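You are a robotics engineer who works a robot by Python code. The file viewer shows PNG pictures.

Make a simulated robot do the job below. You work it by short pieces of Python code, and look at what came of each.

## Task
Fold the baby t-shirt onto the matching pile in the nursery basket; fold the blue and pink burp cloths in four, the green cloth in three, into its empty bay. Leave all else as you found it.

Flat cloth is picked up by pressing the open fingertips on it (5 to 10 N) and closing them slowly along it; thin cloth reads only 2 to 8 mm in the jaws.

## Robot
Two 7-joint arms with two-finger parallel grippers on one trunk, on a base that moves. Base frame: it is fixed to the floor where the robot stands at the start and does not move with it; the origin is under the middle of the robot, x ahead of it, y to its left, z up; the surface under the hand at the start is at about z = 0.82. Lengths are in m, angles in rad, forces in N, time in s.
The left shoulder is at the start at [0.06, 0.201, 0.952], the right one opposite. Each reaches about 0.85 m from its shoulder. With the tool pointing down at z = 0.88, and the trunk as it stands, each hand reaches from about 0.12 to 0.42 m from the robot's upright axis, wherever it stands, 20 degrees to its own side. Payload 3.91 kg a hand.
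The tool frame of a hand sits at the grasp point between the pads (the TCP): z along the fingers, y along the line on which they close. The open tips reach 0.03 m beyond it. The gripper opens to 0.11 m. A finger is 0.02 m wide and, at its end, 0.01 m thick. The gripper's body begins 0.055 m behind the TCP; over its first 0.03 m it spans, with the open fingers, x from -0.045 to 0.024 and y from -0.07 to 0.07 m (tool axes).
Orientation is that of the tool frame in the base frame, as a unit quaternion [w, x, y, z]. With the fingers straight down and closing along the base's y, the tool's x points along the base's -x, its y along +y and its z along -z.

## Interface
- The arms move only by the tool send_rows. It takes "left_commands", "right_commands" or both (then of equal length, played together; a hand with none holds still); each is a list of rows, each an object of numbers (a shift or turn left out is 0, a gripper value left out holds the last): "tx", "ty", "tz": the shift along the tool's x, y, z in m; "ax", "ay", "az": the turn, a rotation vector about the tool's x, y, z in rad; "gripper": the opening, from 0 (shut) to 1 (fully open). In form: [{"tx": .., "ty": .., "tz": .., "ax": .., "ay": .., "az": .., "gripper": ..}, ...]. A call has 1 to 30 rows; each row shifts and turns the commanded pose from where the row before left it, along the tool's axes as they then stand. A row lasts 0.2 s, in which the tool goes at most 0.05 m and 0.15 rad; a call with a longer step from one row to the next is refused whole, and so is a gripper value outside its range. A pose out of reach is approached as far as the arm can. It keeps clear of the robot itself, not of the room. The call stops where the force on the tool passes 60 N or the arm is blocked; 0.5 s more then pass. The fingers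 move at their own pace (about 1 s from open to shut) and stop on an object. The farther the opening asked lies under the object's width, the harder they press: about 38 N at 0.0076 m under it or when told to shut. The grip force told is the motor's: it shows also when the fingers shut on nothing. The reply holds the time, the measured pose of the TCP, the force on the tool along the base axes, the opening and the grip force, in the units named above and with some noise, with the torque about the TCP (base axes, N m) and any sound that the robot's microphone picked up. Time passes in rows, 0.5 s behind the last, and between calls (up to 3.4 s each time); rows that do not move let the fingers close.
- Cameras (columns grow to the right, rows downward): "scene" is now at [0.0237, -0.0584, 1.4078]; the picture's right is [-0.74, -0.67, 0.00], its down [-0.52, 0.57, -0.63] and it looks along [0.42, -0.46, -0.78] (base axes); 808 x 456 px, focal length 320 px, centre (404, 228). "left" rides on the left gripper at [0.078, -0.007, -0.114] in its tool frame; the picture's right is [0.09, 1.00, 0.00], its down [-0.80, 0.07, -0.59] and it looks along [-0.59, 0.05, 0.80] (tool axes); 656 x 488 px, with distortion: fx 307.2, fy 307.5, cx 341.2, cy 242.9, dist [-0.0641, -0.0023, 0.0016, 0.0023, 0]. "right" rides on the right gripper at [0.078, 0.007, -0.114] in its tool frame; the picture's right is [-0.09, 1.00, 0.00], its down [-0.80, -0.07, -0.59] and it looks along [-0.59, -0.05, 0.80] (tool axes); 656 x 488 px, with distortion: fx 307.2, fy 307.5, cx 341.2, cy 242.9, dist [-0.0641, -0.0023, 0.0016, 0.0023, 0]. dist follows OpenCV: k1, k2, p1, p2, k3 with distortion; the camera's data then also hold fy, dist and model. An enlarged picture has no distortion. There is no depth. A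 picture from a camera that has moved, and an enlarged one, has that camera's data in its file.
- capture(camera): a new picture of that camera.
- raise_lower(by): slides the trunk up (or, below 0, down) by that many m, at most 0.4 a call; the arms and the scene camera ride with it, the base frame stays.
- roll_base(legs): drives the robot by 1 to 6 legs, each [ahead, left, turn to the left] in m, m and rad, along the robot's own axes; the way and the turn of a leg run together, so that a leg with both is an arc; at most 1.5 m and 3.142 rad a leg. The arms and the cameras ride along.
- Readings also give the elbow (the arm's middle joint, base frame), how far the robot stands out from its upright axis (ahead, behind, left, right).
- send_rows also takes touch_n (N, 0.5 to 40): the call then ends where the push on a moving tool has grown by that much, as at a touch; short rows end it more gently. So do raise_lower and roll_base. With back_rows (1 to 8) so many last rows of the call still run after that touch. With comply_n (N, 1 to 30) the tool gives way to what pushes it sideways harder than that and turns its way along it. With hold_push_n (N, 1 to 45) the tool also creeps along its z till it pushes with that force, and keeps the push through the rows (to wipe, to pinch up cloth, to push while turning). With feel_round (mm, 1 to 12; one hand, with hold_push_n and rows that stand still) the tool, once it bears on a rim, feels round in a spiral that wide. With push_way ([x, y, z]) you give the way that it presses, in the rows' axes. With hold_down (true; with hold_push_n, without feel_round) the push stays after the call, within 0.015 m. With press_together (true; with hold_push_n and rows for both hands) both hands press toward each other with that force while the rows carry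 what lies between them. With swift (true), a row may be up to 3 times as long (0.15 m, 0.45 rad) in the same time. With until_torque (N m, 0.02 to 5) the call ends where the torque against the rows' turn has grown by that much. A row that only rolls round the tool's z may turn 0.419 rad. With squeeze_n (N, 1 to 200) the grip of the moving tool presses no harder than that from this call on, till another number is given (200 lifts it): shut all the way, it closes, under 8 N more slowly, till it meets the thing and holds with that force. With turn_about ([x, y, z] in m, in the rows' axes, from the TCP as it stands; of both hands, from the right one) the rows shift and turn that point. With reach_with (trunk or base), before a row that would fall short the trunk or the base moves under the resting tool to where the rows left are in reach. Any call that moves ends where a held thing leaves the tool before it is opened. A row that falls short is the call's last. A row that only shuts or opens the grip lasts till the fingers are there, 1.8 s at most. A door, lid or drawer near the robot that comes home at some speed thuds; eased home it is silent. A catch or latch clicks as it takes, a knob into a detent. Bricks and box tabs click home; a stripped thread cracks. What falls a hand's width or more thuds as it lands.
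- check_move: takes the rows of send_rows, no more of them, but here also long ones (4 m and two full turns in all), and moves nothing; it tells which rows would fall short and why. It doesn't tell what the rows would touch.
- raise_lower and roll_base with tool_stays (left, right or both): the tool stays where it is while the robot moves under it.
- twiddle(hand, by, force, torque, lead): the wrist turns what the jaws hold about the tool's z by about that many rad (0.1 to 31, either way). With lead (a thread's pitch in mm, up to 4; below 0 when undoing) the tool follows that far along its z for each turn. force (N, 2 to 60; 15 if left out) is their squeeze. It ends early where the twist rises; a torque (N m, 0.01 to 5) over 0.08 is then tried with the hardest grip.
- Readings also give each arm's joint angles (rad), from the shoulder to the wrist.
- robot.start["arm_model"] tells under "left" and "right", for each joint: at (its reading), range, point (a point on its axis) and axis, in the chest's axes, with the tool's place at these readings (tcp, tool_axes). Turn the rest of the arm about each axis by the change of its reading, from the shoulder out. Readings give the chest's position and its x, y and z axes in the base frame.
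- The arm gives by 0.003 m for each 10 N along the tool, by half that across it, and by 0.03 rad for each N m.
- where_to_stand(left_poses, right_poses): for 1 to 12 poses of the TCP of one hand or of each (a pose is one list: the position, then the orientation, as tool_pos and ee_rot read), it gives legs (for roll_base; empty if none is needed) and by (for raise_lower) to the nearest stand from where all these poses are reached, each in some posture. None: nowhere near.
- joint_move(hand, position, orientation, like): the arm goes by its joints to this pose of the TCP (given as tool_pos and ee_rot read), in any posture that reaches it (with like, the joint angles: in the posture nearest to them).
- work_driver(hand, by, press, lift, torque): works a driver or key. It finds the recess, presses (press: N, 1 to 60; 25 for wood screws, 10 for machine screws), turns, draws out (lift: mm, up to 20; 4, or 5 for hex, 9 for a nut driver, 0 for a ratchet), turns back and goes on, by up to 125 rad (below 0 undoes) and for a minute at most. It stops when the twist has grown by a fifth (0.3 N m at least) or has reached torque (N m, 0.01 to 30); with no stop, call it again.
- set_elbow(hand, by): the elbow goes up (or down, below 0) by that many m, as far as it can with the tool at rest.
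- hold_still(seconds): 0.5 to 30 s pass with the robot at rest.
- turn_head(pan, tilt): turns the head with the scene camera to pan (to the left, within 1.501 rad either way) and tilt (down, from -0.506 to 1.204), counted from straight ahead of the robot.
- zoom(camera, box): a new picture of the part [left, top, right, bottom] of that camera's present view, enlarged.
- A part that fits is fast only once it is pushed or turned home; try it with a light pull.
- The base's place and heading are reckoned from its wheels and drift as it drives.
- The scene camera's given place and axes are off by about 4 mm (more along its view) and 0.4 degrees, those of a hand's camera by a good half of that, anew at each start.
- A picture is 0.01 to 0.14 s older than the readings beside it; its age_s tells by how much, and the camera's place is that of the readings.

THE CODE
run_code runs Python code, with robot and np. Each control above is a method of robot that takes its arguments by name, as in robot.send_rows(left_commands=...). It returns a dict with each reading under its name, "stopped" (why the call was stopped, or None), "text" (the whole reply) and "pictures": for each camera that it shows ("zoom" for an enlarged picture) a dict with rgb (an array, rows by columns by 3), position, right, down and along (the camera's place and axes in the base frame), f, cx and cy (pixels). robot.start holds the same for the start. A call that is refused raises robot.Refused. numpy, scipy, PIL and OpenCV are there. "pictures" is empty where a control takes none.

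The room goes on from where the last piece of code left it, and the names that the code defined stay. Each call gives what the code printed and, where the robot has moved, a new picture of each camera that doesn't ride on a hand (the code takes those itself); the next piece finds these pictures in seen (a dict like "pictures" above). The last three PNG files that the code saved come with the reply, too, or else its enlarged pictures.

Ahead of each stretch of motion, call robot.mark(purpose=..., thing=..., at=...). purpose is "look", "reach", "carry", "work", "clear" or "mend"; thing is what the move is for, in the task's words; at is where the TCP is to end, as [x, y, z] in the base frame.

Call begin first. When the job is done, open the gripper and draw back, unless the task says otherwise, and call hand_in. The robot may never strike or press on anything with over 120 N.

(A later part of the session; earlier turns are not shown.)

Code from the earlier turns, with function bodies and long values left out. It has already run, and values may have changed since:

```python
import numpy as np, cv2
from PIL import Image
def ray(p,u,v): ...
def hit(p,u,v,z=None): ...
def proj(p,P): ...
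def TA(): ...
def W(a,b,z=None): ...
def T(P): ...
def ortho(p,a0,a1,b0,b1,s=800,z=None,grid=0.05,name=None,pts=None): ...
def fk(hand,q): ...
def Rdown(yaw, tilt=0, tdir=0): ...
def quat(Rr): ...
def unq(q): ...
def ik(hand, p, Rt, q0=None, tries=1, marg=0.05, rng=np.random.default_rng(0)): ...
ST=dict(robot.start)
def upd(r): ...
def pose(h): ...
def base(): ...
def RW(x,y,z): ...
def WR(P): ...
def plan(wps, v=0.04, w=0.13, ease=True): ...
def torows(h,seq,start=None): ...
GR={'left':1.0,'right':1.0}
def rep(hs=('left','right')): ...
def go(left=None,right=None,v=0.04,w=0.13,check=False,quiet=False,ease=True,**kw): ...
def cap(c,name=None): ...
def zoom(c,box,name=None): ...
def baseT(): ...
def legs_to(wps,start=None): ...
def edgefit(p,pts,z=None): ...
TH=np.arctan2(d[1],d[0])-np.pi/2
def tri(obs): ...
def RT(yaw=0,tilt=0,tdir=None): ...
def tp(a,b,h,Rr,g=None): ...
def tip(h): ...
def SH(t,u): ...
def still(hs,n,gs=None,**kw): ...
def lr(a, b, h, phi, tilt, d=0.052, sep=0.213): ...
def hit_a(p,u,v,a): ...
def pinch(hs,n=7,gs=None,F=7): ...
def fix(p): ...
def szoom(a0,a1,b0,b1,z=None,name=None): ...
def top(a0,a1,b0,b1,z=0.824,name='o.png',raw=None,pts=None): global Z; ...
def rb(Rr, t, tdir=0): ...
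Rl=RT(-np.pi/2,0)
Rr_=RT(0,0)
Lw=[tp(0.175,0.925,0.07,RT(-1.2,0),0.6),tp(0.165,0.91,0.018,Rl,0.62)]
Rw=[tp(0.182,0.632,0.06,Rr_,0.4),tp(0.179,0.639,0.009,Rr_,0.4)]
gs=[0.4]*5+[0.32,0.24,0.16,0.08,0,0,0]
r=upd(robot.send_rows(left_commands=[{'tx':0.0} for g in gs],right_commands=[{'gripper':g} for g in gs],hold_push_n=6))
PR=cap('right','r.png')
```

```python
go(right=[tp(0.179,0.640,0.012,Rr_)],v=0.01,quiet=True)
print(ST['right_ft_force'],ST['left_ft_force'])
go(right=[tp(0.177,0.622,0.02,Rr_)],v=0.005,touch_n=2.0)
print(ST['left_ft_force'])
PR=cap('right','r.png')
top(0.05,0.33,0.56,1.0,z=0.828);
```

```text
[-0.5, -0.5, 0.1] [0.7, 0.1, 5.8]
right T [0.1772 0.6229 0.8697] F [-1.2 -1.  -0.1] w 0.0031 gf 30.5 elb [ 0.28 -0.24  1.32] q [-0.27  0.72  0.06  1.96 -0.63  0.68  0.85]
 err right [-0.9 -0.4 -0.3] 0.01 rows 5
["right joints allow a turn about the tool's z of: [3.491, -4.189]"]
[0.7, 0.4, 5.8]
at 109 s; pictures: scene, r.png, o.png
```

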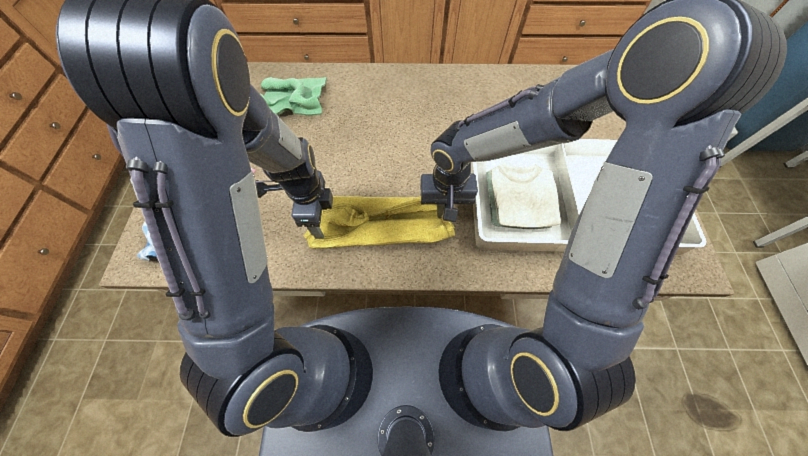

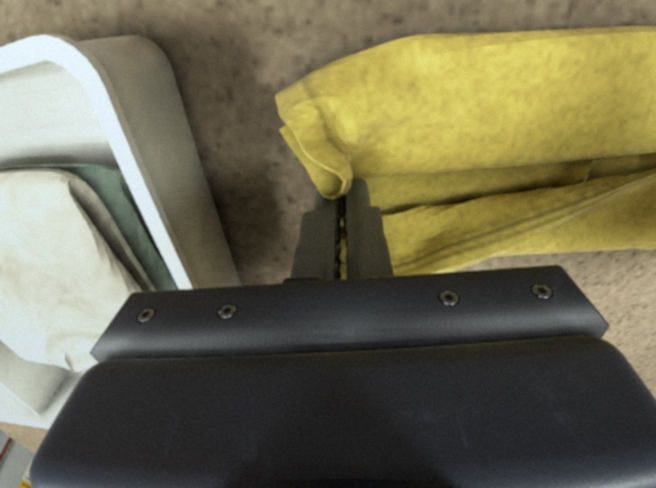

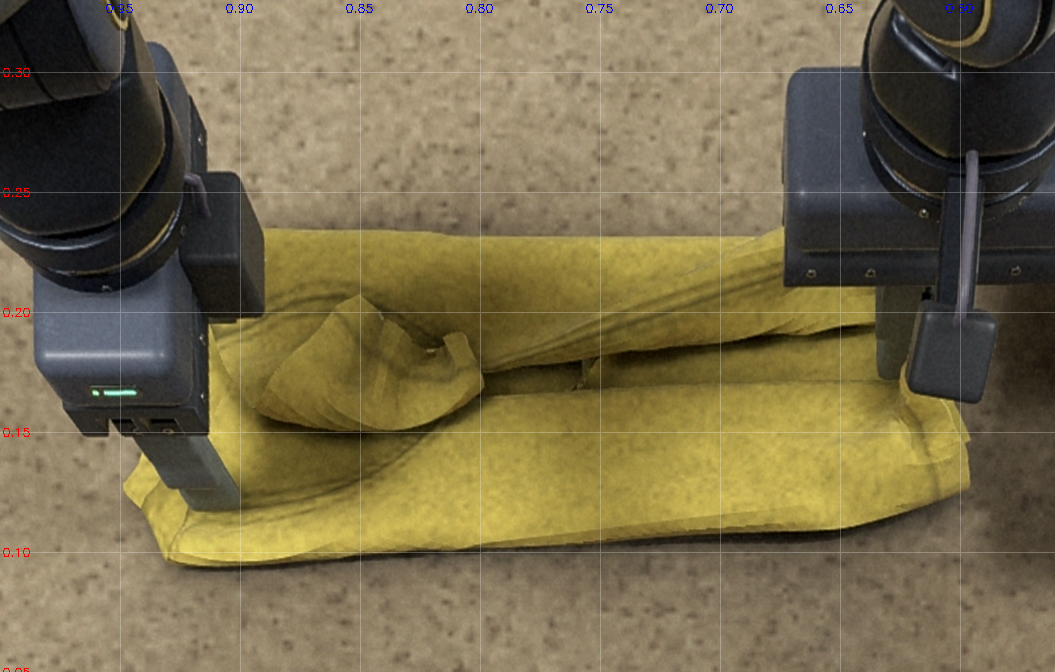

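```python
pl=pose('left')
LEFT=np.pi/2
Lw=[(pl[0],pl[1],None),tp(0.168,0.935,0.07,Rl),tp(0.20,1.05,0.14,RT(-0.9,0),0.4),tp(0.22,1.13,0.18,RT(-0.5,0),0.35)]
Rw=[tp(0.175,0.675,0.068,Rr_),tp(0.171,0.76,0.09,rb(Rr_,-0.1,LEFT)),tp(0.168,0.845,0.068,rb(Rr_,-0.25,LEFT)),tp(0.166,0.902,0.028,rb(Rr_,-0.4,LEFT))]
r=go(Lw,Rw,check=True)
if 'every row is in reach' in r['text']:
    robot.mark(purpose='work',thing='baby t-shirt',at=list(Rw[-1][0]))
    go(Lw,Rw,v=0.032)
    PR=cap('right','r.png'); PL=cap('left','l.png')
    top(0.05,0.33,0.56,1.0,z=0.835);
```

```text
check 14 every row is in reach
left T [0.2213 1.1297 1.0275] F [0.4 0.5 0.2] w 0.0382 gf 0.2 elb [0.23 0.23 1.35] q [-0.41  0.56 -1.14  1.5   0.24  1.18 -1.19]
right T [0.1675 0.9144 0.8766] F [-0.3  0.6  0.4] w 0.0031 gf 30.7 elb [0.27 0.02 1.2 ] q [-0.89  1.42  0.1   0.9  -0.51  1.5   1.16]
 err left [-0.5  1.3 -2.5] 0.005 rows 15
 err right [-1.4  0.8  1. ] 0.012 rows 15
["left joints allow a turn about the tool's z of: [2.094, -2.967]", "right joints allow a turn about the tool's z of: [2.269, -4.363]"]
at 113 s; pictures: scene, r.png, l.png, o.png
```

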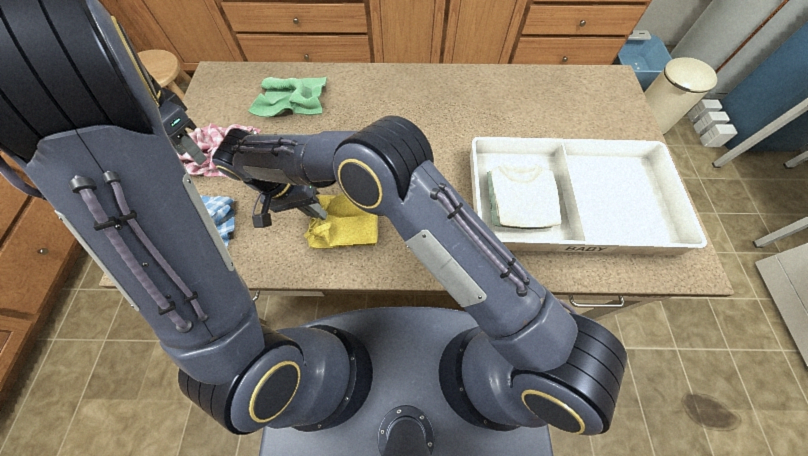

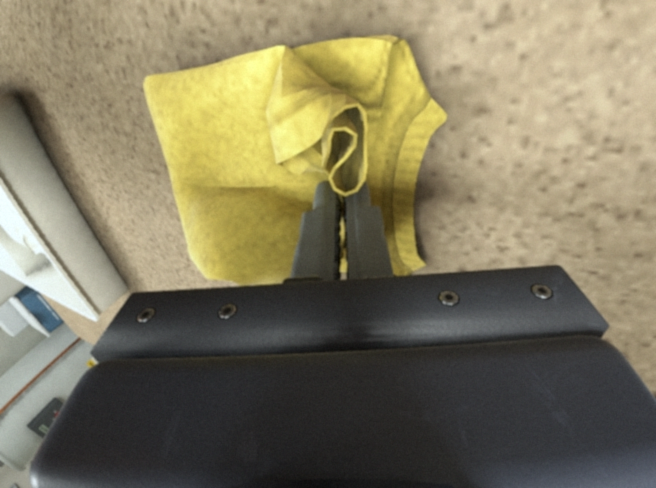

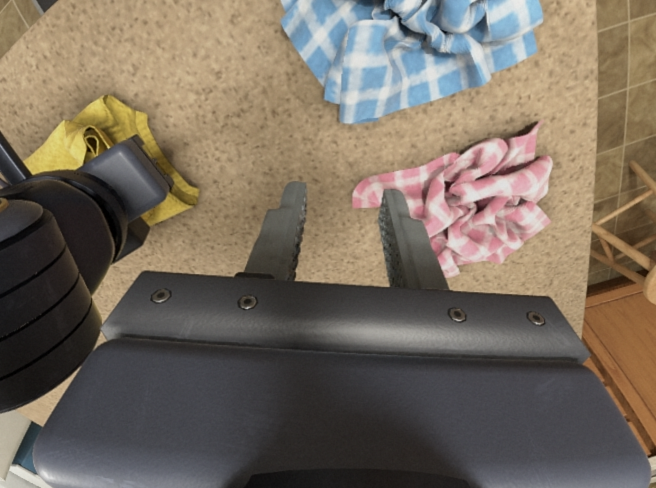

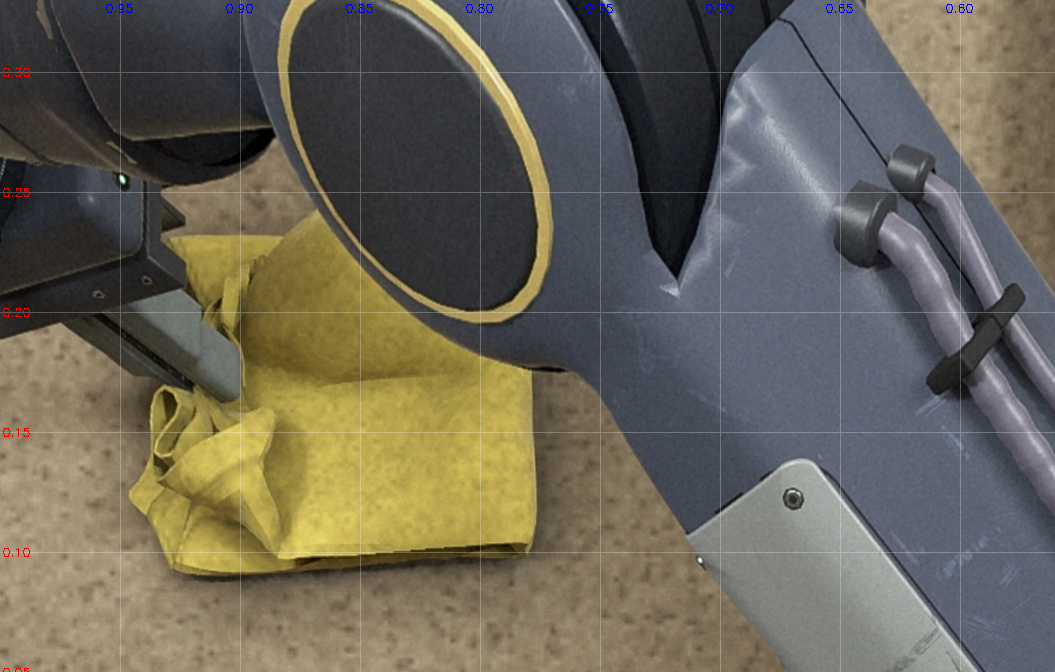

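```python
robot.mark(purpose='clear',thing='baby t-shirt',at=list(W(0.2,0.70,0.98)))
still(['right'],2,gs=[0.15,0.25])
Re=rb(Rr_,-0.3,LEFT)
Rw=[tp(0.166,0.93,0.024,Re,0.3),tp(0.166,0.955,0.03,Re),tp(0.17,0.93,0.10,rb(Rr_,-0.1,LEFT)),tp(0.19,0.80,0.15,Rr_,0.45),tp(0.20,0.69,0.15,rb(Rr_,0.2,LEFT),0.5)]
r=go(right=Rw,check=True)
if 'every row is in reach' in r['text']:
    go(right=Rw,v=[0.015,0.015,0.035,0.04,0.04])
    PR=cap('right','r.png'); PL=cap('left','l.png')
    top(0.05,0.33,0.66,1.0,z=0.835);
```

```text
check 11 every row is in reach
right T [0.2    0.6837 1.0004] F [ 0.1 -0.3 -0.1] w 0.0551 gf 0.1 elb [ 0.23 -0.26  1.35] q [-0.25  0.53  0.26  1.77 -0.33  0.95  0.68]
 err right [0.3 0.2 1. ] 0.01 rows 14
["right joints allow a turn about the tool's z of: [3.491, -4.189]"]
at 118 s; pictures: scene, r.png, l.png, o.png
```

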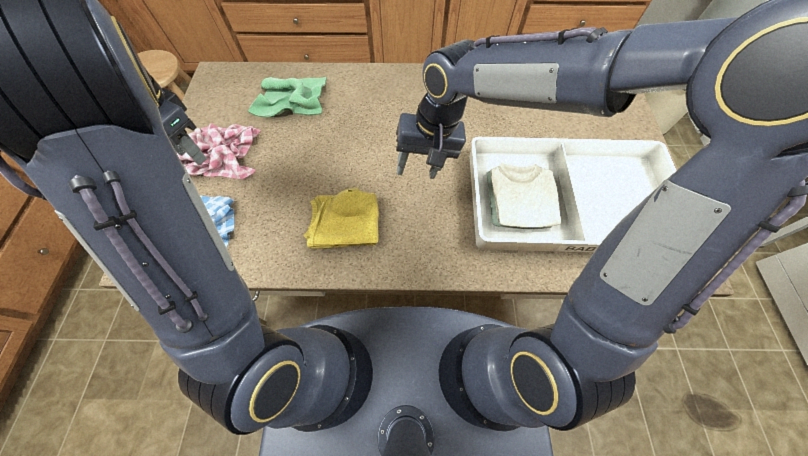

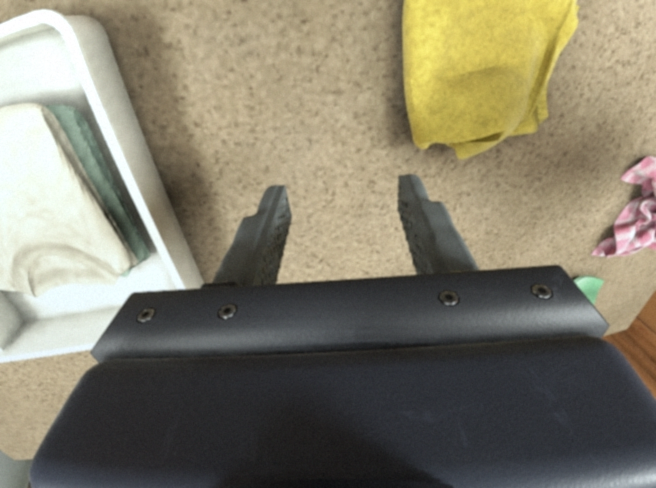

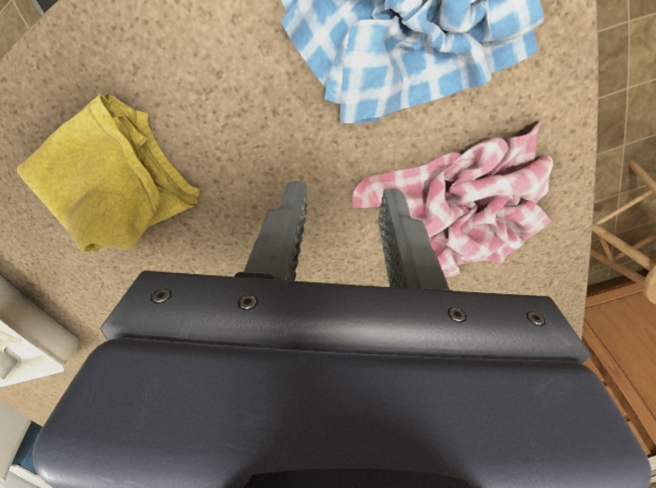

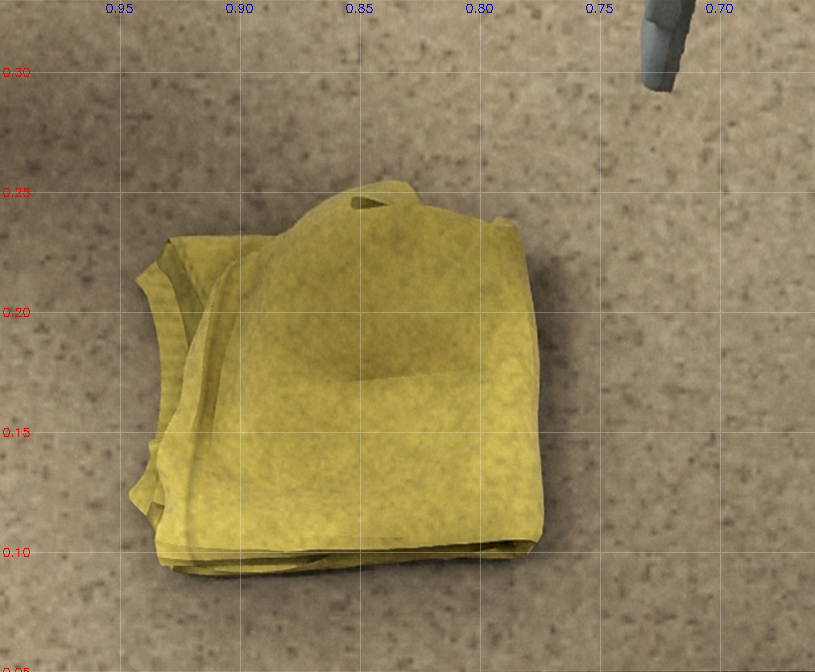

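```python
PRp=PR; Zp2=szoom(0.08,0.38,0.3,0.56,0.855,'z1.png'); ortho(Zp2,0.06,0.40,0.28,0.58,s=2400,z=0.855,name='o.png')
print('fold',T(hit(PR,404,70,0.83)).round(4))
Rp=rb(RT(0.02,0),0.1,LEFT)
Rw=[tp(0.17,0.783,0.06,Rp,0.36),tp(0.168,0.790,0.018,Rp,0.36)]
robot.mark(purpose='reach',thing='baby t-shirt',at=list(Rw[-1][0]))
go(right=Rw,v=[0.035,0.018],quiet=True)
robot.mark(purpose='work',thing='baby t-shirt',at=list(Rw[-1][0]))
def pinch(hs,F=7,pre=5):
    gs={h:[GR[h]]*pre+list(np.linspace(GR[h],0,6)[1:])+[0,0] for h in hs}
    r=upd(robot.send_rows(**{h+'_commands':[{'gripper':float(g)} for g in gs[h]] for h in hs},hold_push_n=F))
    if r['stopped']: print('STOP',r['stopped'])
    for h in hs:
        GR[h]=0; print(h,'tip',tip(h).round(4),'w',ST[h+'_grip_width'],'gf',ST[h+'_grasp_force'],'F',ST[h+'_ft_force'])
    return r
pinch(['right'],F=8,pre=6)
PR=cap('right','r.png')
```

```text
fold [0.1611 0.7769 0.83  ]
right tip [0.1683 0.7937 0.0084] w 0.007 gf 33.6 F [0.1, -1.0, 9.0]
at 124 s; pictures: scene, z1.png, o.png, r.png
```

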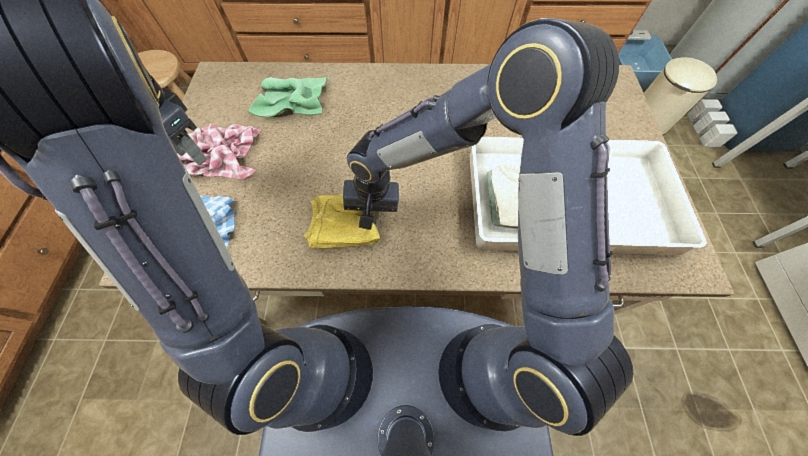

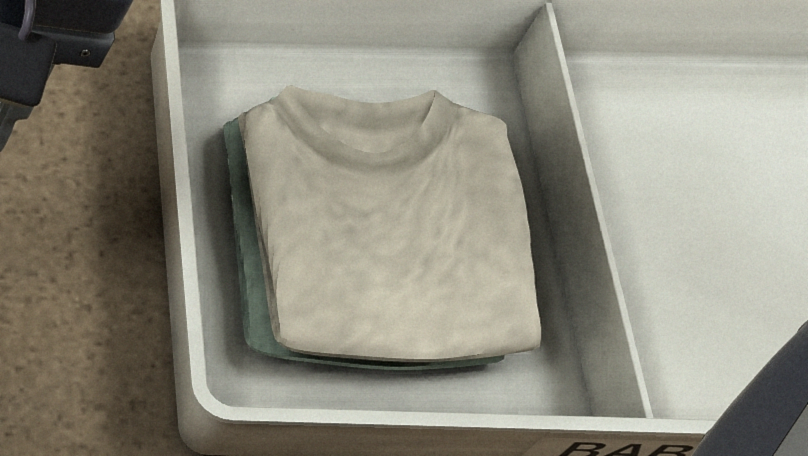

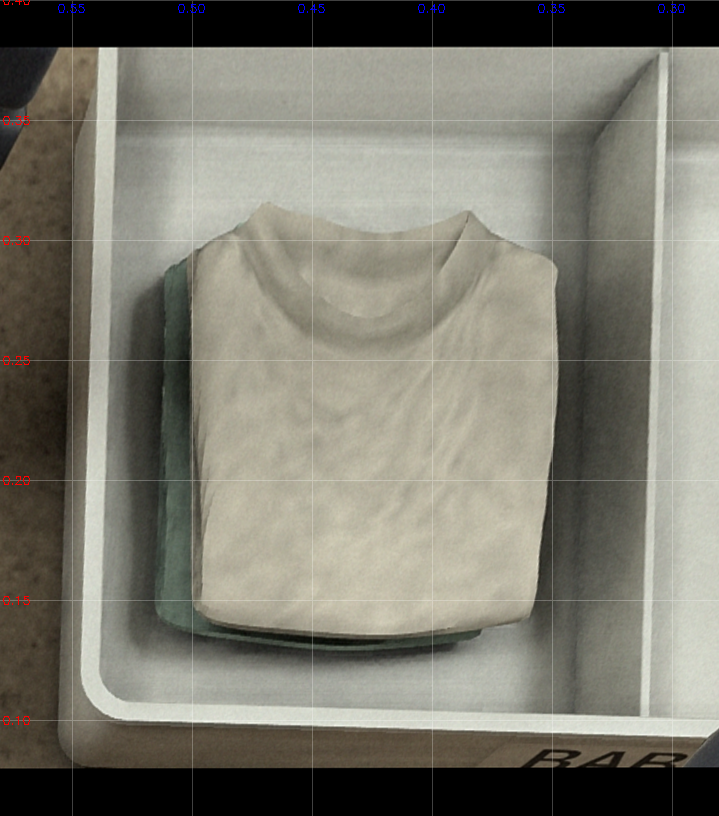

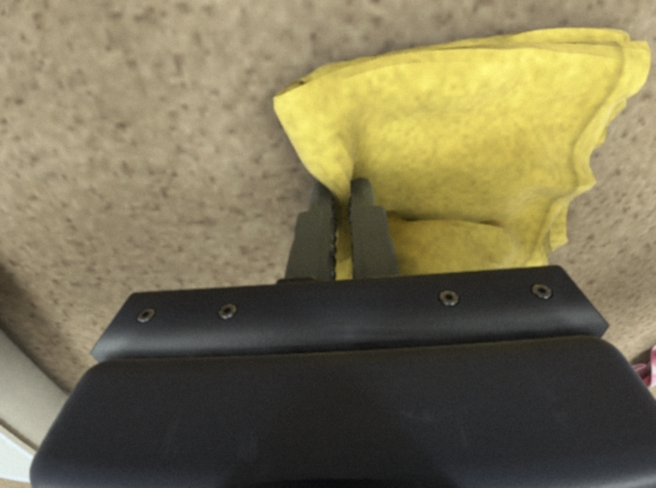

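```python
for o in ([(PRp,35,295),(Zp2,436,91)],[(PRp,129,273),(Zp2,243,113)],[(PRp,43,106),(Zp2,281,343)]):
    X,res=tri(o); print(T(X).round(4),res)
Rq=RT(np.pi/2,0)
Rw=[tp(0.169,0.805,0.06,Rp),tp(0.18,0.80,0.17,RT(0.15,0)),tp(0.23,0.66,0.24,RT(0.75,0)),tp(0.29,0.50,0.24,RT(1.35,0)),tp(0.31,0.428,0.225,Rq)]
r=go(right=Rw,check=True)
if 'every row is in reach' in r['text']:
    robot.mark(purpose='carry',thing='baby t-shirt',at=list(W(0.16,0.428,0.9)))
    go(right=Rw,v=[0.02,0.03,0.035,0.035,0.025])
    PR=cap('right','r.png'); PL=cap('left','l.png')
    Z=szoom(0.1,0.6,0.2,0.6,0.86,'z0.png')
```

```text
[0.3108 0.3834 0.8537] [0.0012 0.0012]
[0.2867 0.5033 0.8724] [0.0036 0.0036]
[0.1442 0.4967 0.8554] [0.0003 0.0003]
check 17 every row is in reach
right T [0.3098 0.4275 1.0744] F [-0.1 -0.3 -0.4] w 0.0062 gf 30.7 elb [ 0.23 -0.34  1.32] q [ 0.25  0.55  0.4   1.24 -0.56  1.45 -1.38]
 err right [ 0.5  0.1 -0.6] 0.006 rows 20
["right joints allow a turn about the tool's z of: [4.712, -1.745]"]
at 129 s; pictures: scene, r.png, l.png, z0.png
```

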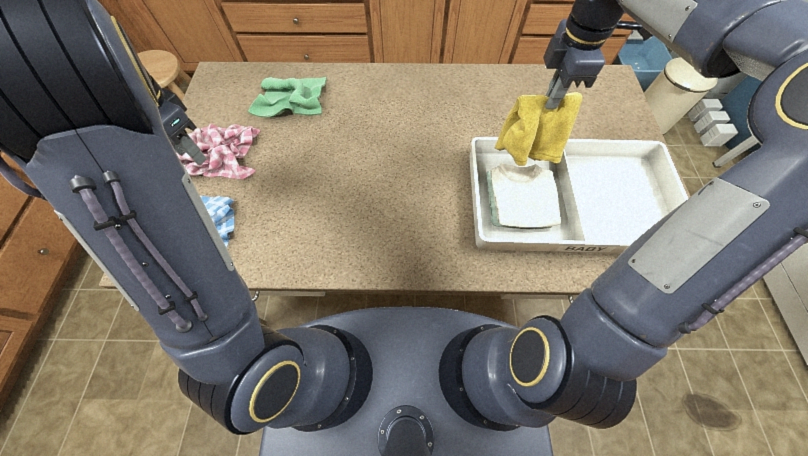

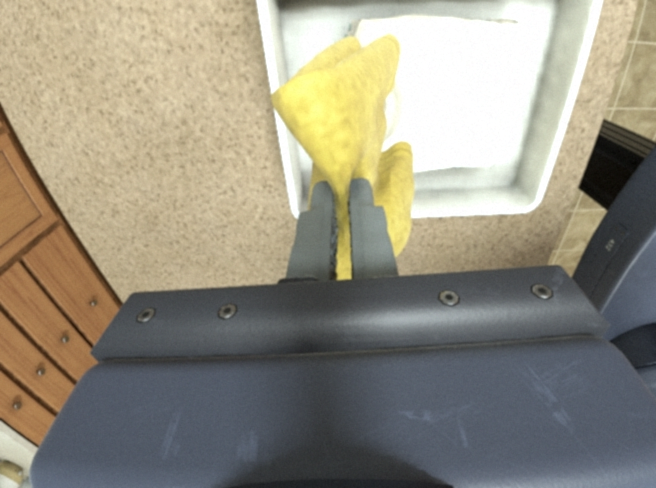

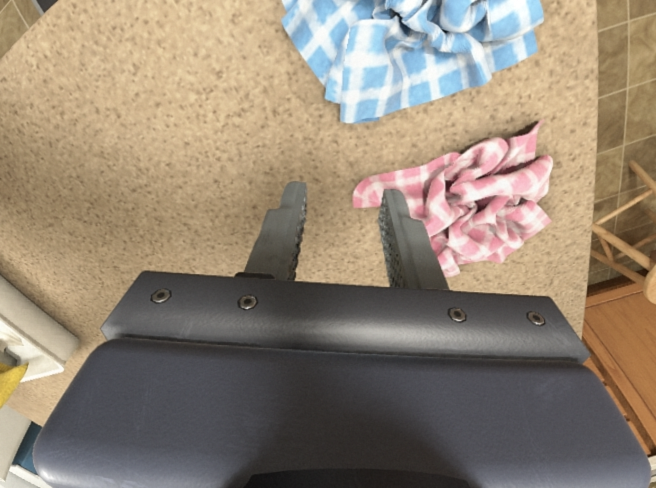

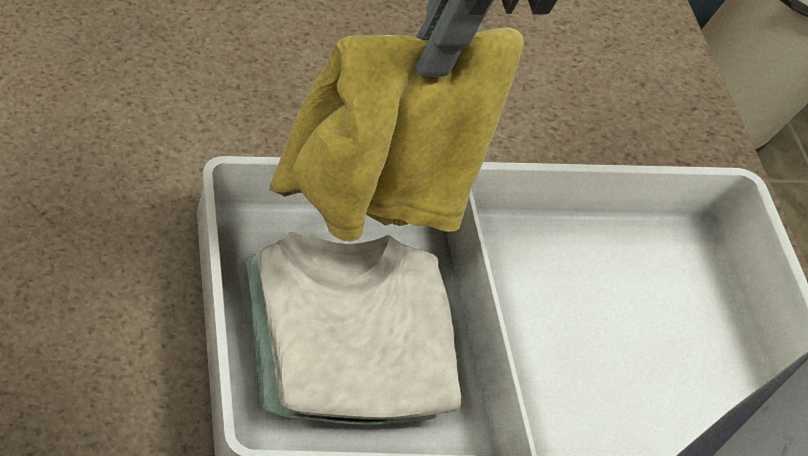

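```python
Rq=RT(np.pi/2-0.02,0)
Rw=[tp(0.335,0.43,0.195,Rq),tp(0.30,0.43,0.176,rb(Rq,0.1)),tp(0.24,0.431,0.138,rb(Rq,0.25)),tp(0.192,0.431,0.093,rb(Rq,0.35)),tp(0.16,0.431,0.058,rb(Rq,0.4))]
r=go(right=Rw,check=True)
if 'every row is in reach' in r['text']:
    go(right=Rw,v=0.022)
    PR=cap('right','r.png')
    top(0.06,0.40,0.28,0.58,z=0.868);
```

```text
check 8 every row is in reach
right T [0.1486 0.4307 0.9063] F [-0.9  0.6  1.6] w 0.0062 gf 30.4 elb [ 0.14 -0.34  1.36] q [ 0.29  0.25  0.03  2.36 -1.35  0.22 -0.59]
 err right [0.1 0.4 0.7] 0.003 rows 14
["right joints allow a turn about the tool's z of: [6.283, -2.443]"]
at 132 s; pictures: scene, r.png, o.png
```

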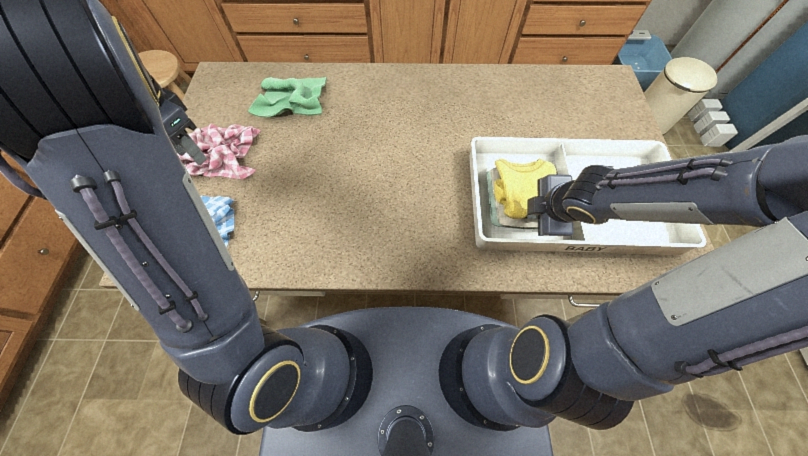

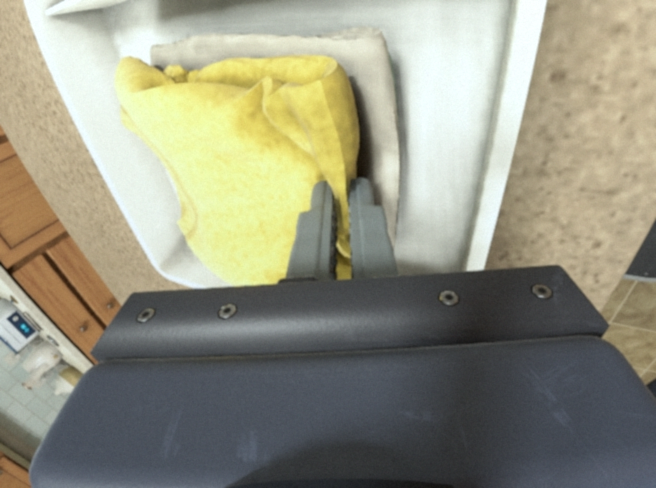

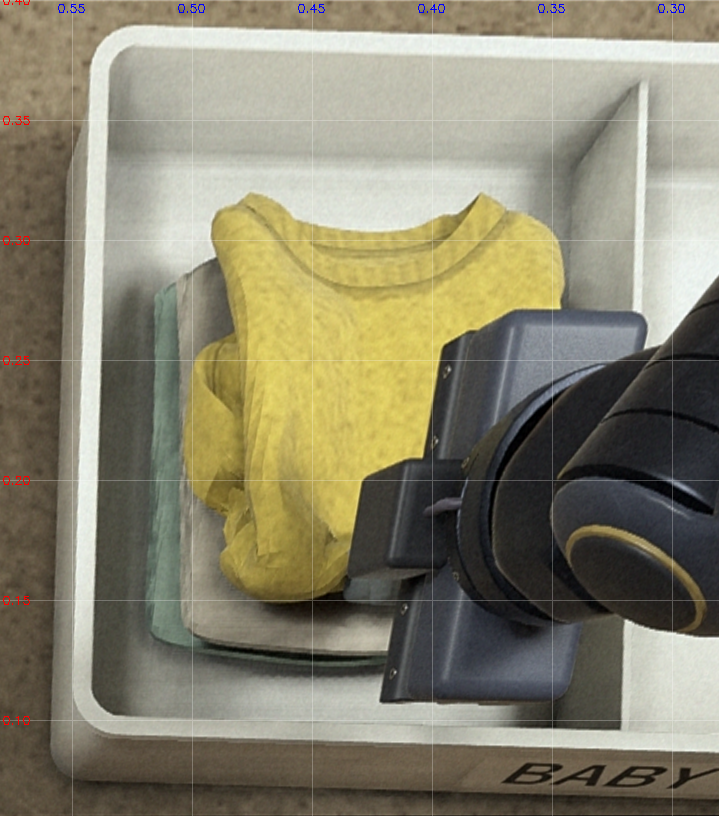

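```python
robot.mark(purpose='clear',thing='baby t-shirt',at=list(W(0.2,0.36,1.03)))
Re=rb(Rq,0.4)
still(['right'],2,gs=[0.13,0.19])
Rw=[tp(0.138,0.431,0.06,Re),tp(0.125,0.431,0.095,Re),tp(0.15,0.42,0.16,rb(RT(1.3,0),0.15),0.3),tp(0.20,0.36,0.20,RT(0.8,0),0.35)]
r=go(right=Rw,check=True)
if 'every row is in reach' in r['text']:
    go(right=Rw,v=[0.012,0.02,0.035,0.04])
    PR=cap('right','r.png')
    top(0.06,0.40,0.28,0.58,z=0.868,raw='z0.png');
```

```text
check 10 every row is in reach
right T [0.2    0.3599 1.0499] F [ 0.  -0.1  0.1] w 0.0384 gf 0.1 elb [ 0.13 -0.34  1.36] q [ 0.33  0.23  0.16  1.65 -0.41  1.23 -0.84]
 err right [ 0.1  0.1 -0.1] 0.003 rows 12
["right joints allow a turn about the tool's z of: [4.014, -2.269]"]
at 136 s; pictures: scene, r.png, z0.png, o.png
```

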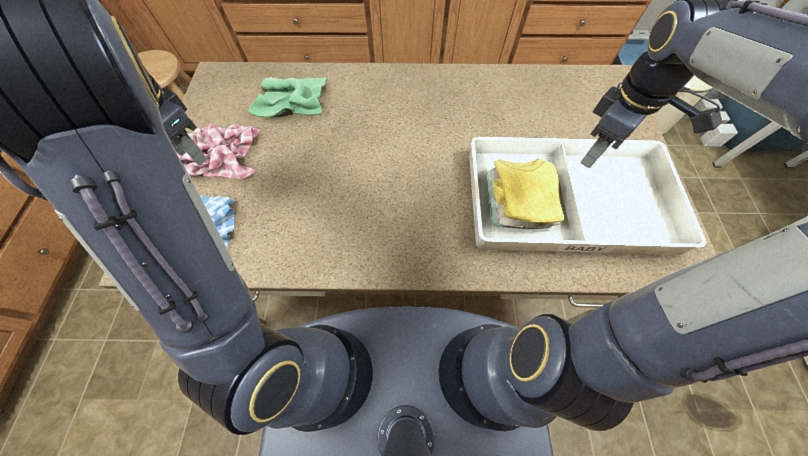

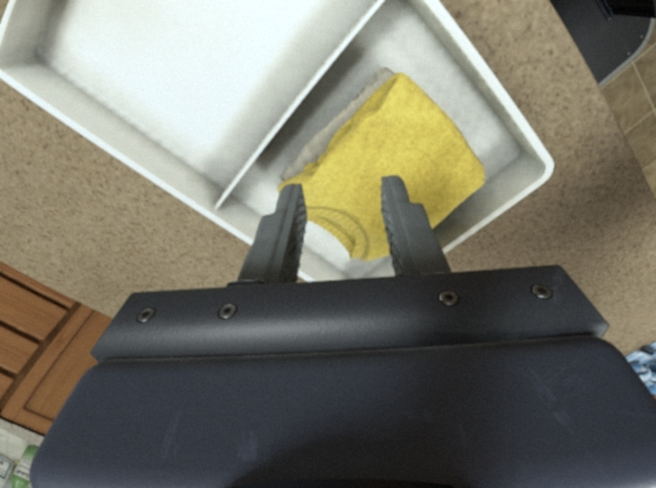

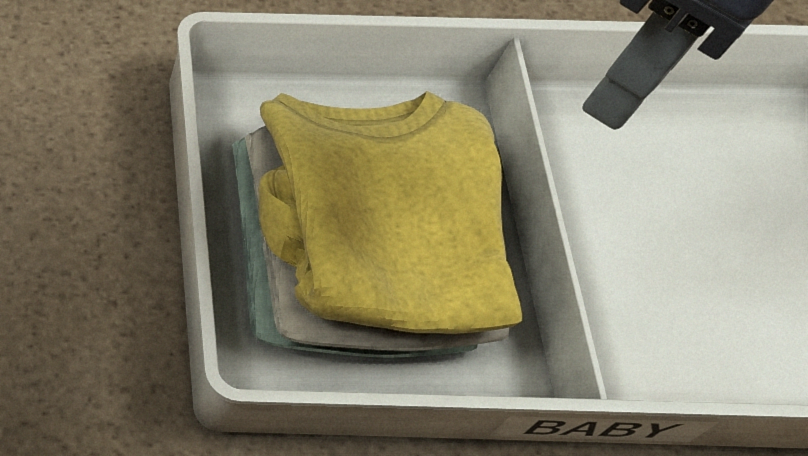

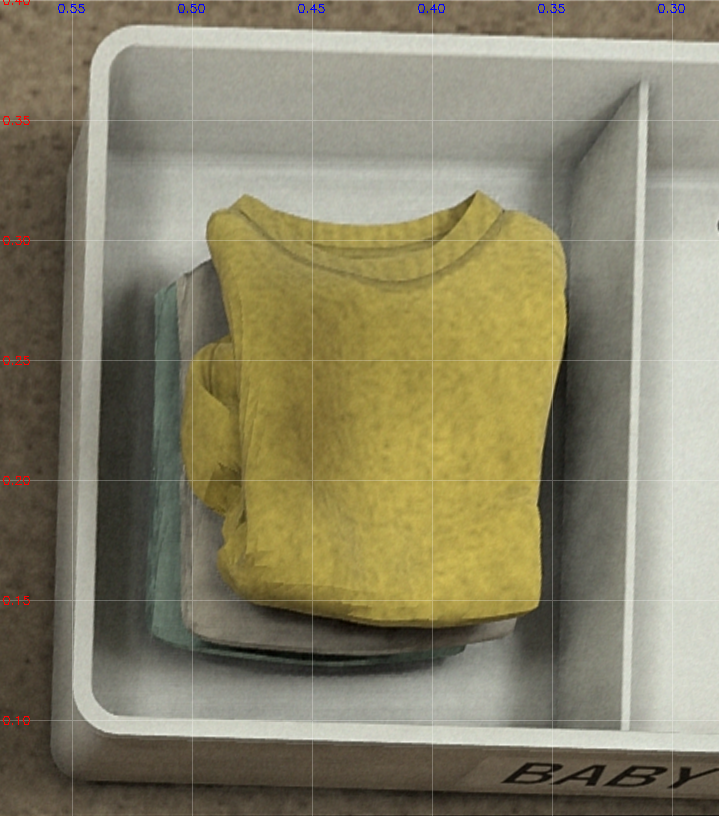

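```python
Zr=zoom('right',[250,50,510,280],'z1.png'); print(Zr['rgb'].shape)
for n,o in dict(NR=[(Z,522,320),(PR,401,73)],NL=[(Z,305,305),(PR,484,178)],colL=[(Z,280,94),(PR,354,258)],shR=[(Z,488,120),(PR,280,186)]).items():
    X,res=tri(o); print(n,T(X).round(4),res)
```

```text
(489, 656, 3)
NR [0.1353 0.3674 0.8898] [0.0007 0.0007]
NL [0.144  0.4932 0.8925] [0.0001 0.0001]
colL [0.3145 0.4792 0.8693] [0.0019 0.0019]
shR [0.2859 0.3523 0.8807] [0.0007 0.0007]
at 136 s; pictures: z1.png
```

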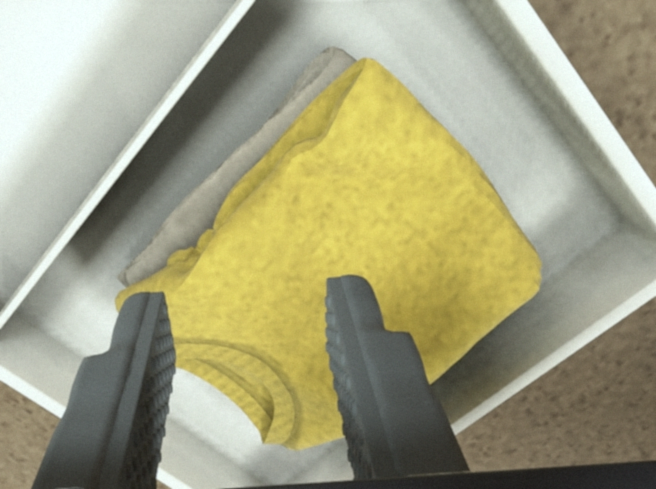

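```python
robot.mark(purpose='reach',thing='blue burp cloth',at=list(W(0.15,1.25,1.05)))
def chestpose(p,Rr):
    C=np.array(ST['chest axes']).T; c=np.array(ST['chest position']); return C.T@(p-c),C.T@Rr.as_matrix()
print(np.array(ST['chest axes']), TH)
r=upd(robot.roll_base(legs=legs_to([(-0.28,0.97,0.0)]))); print(r['stopped'],baseT())
rep()
```

```text
[[-5.922e-01  8.058e-01 -1.700e-03]
 [-8.058e-01 -5.922e-01  1.000e-04]
 [-1.000e-03  1.400e-03  1.000e+00]] -4.08001232936155
None [-0.27690432  0.97081983 -0.00517298]
left T [0.1771 1.384  1.028 ] F [-0.1  0.3  0.3] w 0.0382 gf 0.0 elb [0.23 0.23 1.35] q [-0.4   0.56 -1.14  1.5   0.24  1.18 -1.19]
right T [0.1493 0.6156 1.0501] F [ 0.  -0.2 -0.1] w 0.0384 gf 0.1 elb [ 0.13 -0.34  1.36] q [ 0.33  0.23  0.16  1.66 -0.41  1.22 -0.84]
at 138 s; pictures: scene
```

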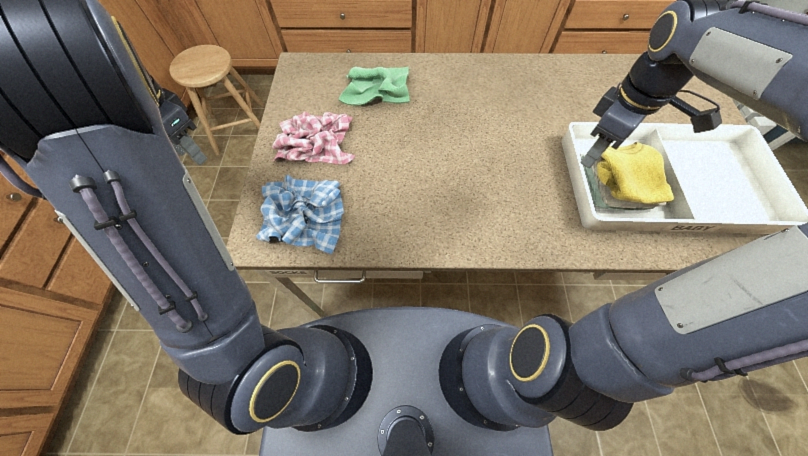

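```python
Zb1=szoom(0.02,0.28,1.09,1.38,0.83,'z0.png')
PL=cap('left'); 
uv=proj(PL,np.array([W(a,b,0.83) for a in (0.02,0.27) for b in (1.1,1.36)])); print(uv)
Image.fromarray(PL['rgb']).save('l.png')
Zsh=szoom(0.1,0.36,0.32,0.54,0.87,'z1.png')
```

```text
[[ 27.51445122 105.5971822 ]
 [229.7120072  -50.30819048]
 [180.48890245 273.23162046]
 [354.24238979 204.01609689]]
at 138 s; pictures: z0.png, l.png, z1.png
```

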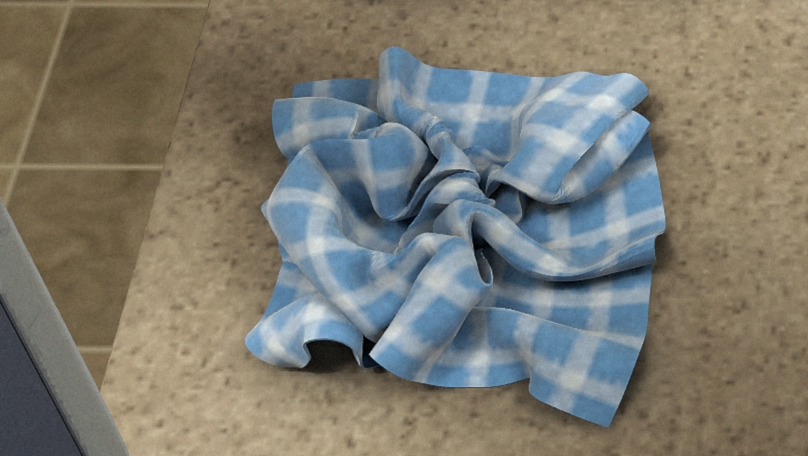

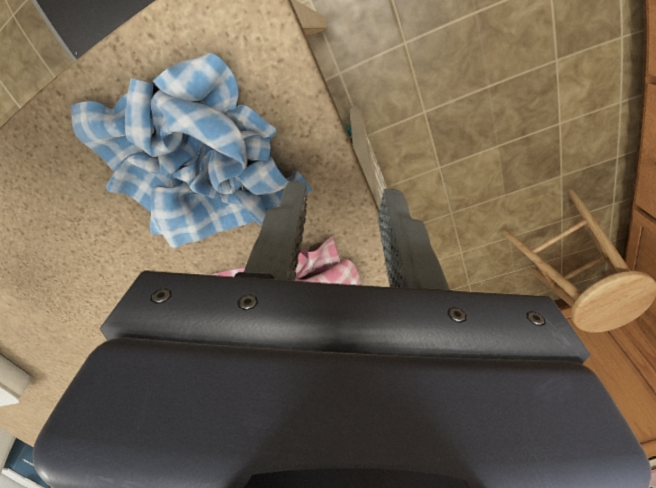

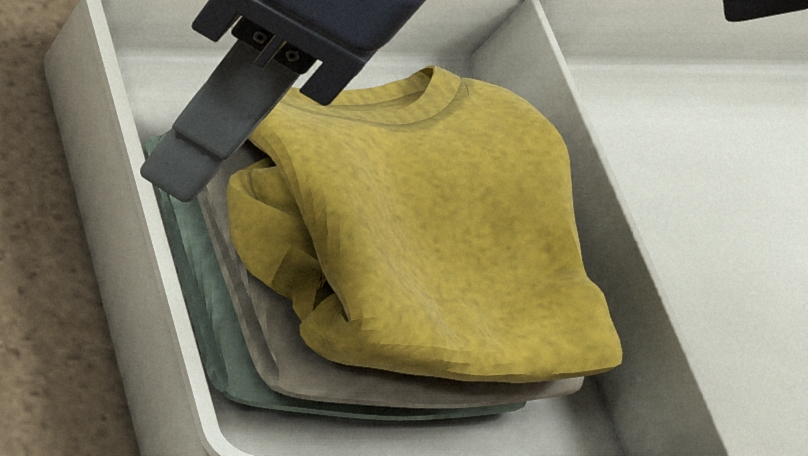

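```python
Zl=zoom('left',[60,40,330,260]); Image.fromarray(Zl['rgb'][::-1,::-1]).resize((1312,978),Image.LANCZOS).save('l.png')
ortho(Zb1,0.02,0.28,1.09,1.38,s=3000,z=0.828,name='o.png');
ortho(Zl,0.02,0.28,1.09,1.38,s=3000,z=0.828,name='o2.png');
```

```text
at 138 s; pictures: l.png, o.png, o2.png
```

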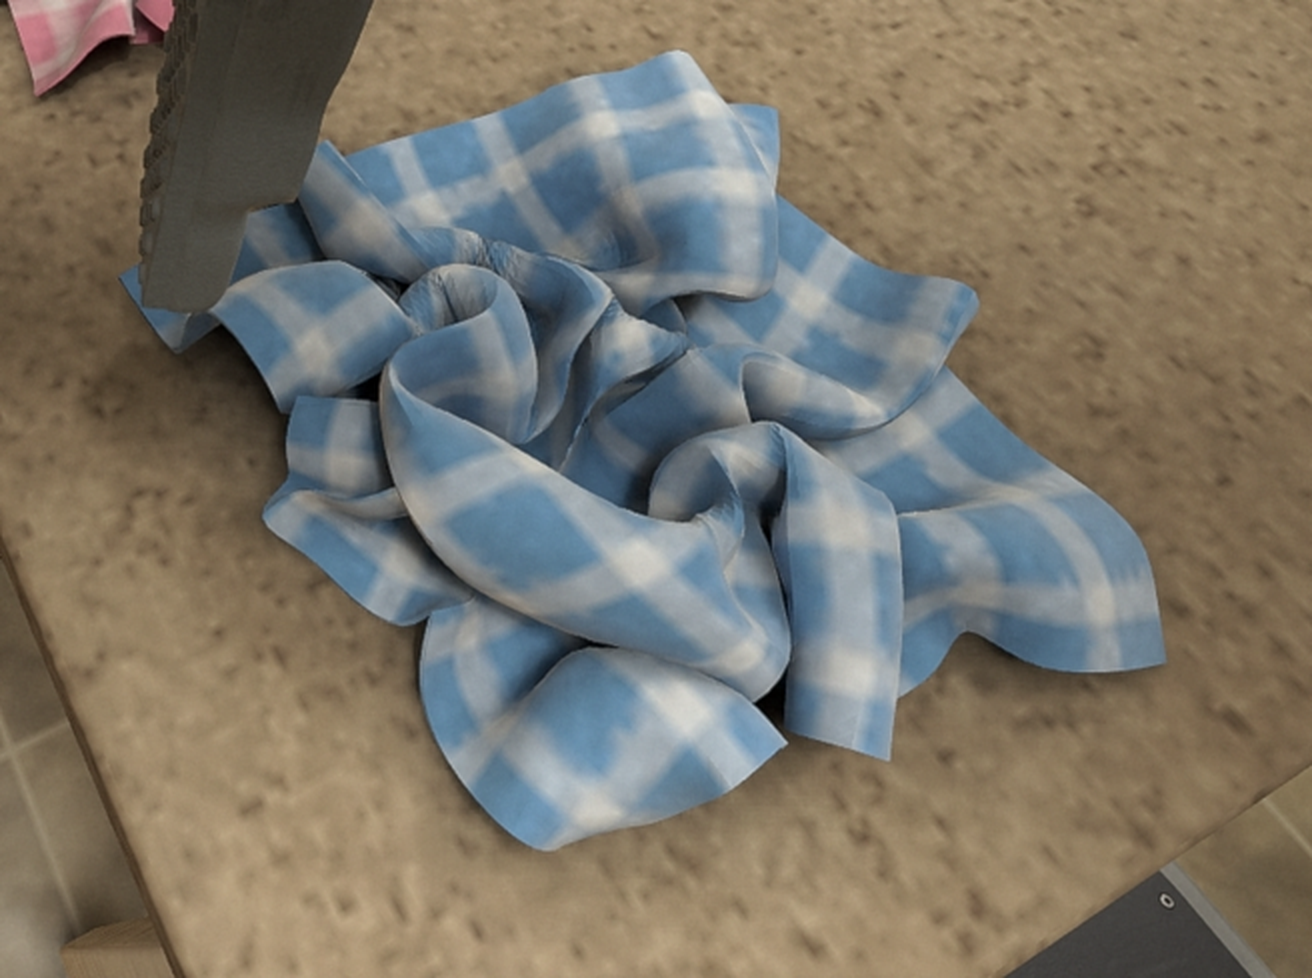

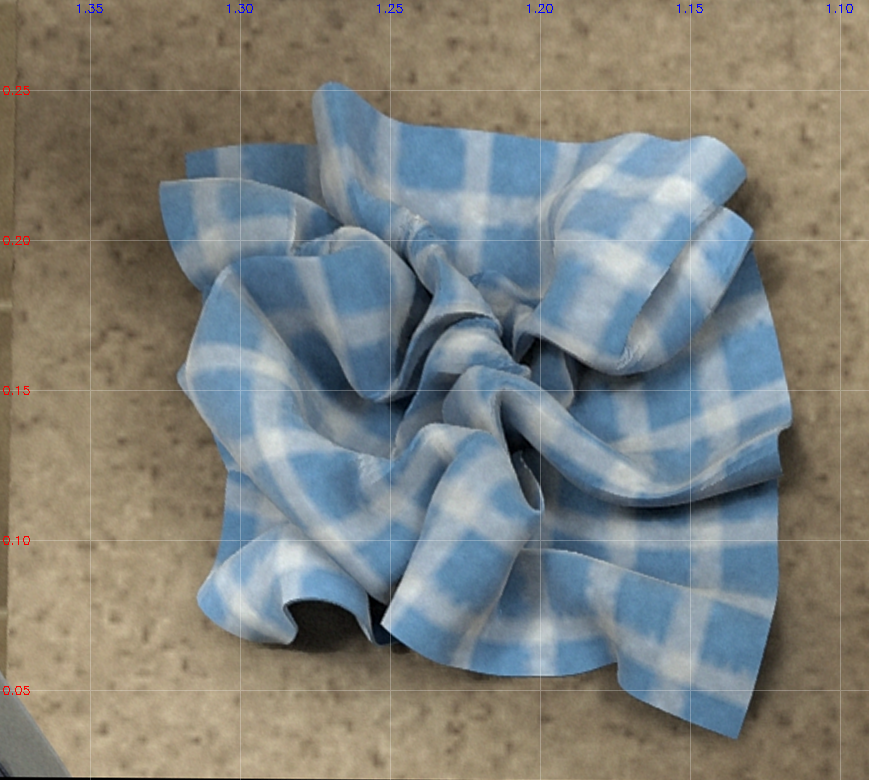

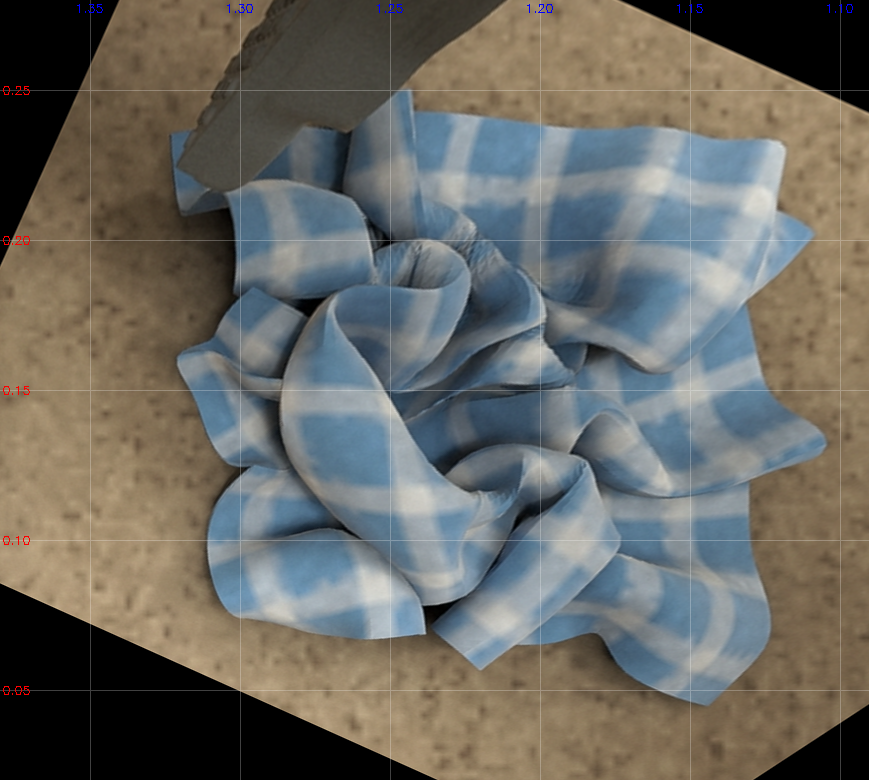

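```python
def fl(u,v): return 655.5-u/2, 488.5-v/2
for n,o in dict(NR=[(Zb1,611,427),(Zl,*fl(1165,662))],FL=[(Zb1,293,85),(Zl,*fl(120,277))],NL=[(Zb1,303,367),(Zl,*fl(545,850))],NLb=[(Zb1,246,345),(Zl,*fl(430,740))],NLc=[(Zb1,246,345),(Zl,*fl(545,850))],NLd=[(Zb1,305,343),(Zl,*fl(787,743))],cross=[(Zb1,288,335),(Zl,*fl(590,800))],crossNR=[(Zb1,578,378),(Zl,*fl(1095,600))],pt=[(Zb1,370,355),(Zl,*fl(787,730))],pt2=[(Zb1,370,355),(Zl,*fl(890,760))]).items():
    X,res=tri(o); print(n,T(X).round(4),res)
Zc=szoom(0.05,0.12,1.24,1.32,0.83); 
Image.fromarray(Zc['rgb']).resize((1616,912),Image.LANCZOS).crop((400,200,1200,750)).save('z0.png')
uv=proj(PL,W(0.08,1.285,0.83)); Zl2=zoom('left',[uv[0]-55,uv[1]-41,uv[0]+55,uv[1]+41]); Image.fromarray(Zl2['rgb'][::-1,::-1]).save('l.png')
```

```text
NR [0.0406 1.1349 0.8156] [0.0023 0.0023]
FL [0.2355 1.3218 0.8212] [0.0024 0.0024]
NL [0.0737 1.2935 0.8072] [0.0012 0.0012]
NLb [0.0929 1.3142 0.8165] [0.0111 0.0111]
NLc [0.0742 1.3068 0.8382] [0.002 0.002]
NLd [0.0672 1.264  0.8658] [0.0073 0.0073]
cross [0.0789 1.2899 0.8357] [0.0001 0.0001]
crossNR [0.0598 1.1498 0.8298] [0.002 0.002]
pt [0.0691 1.2455 0.8404] [0.0036 0.0036]
pt2 [0.0598 1.2392 0.8573] [0.0019 0.0019]
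at 138 s; pictures: z0.png, l.png
```

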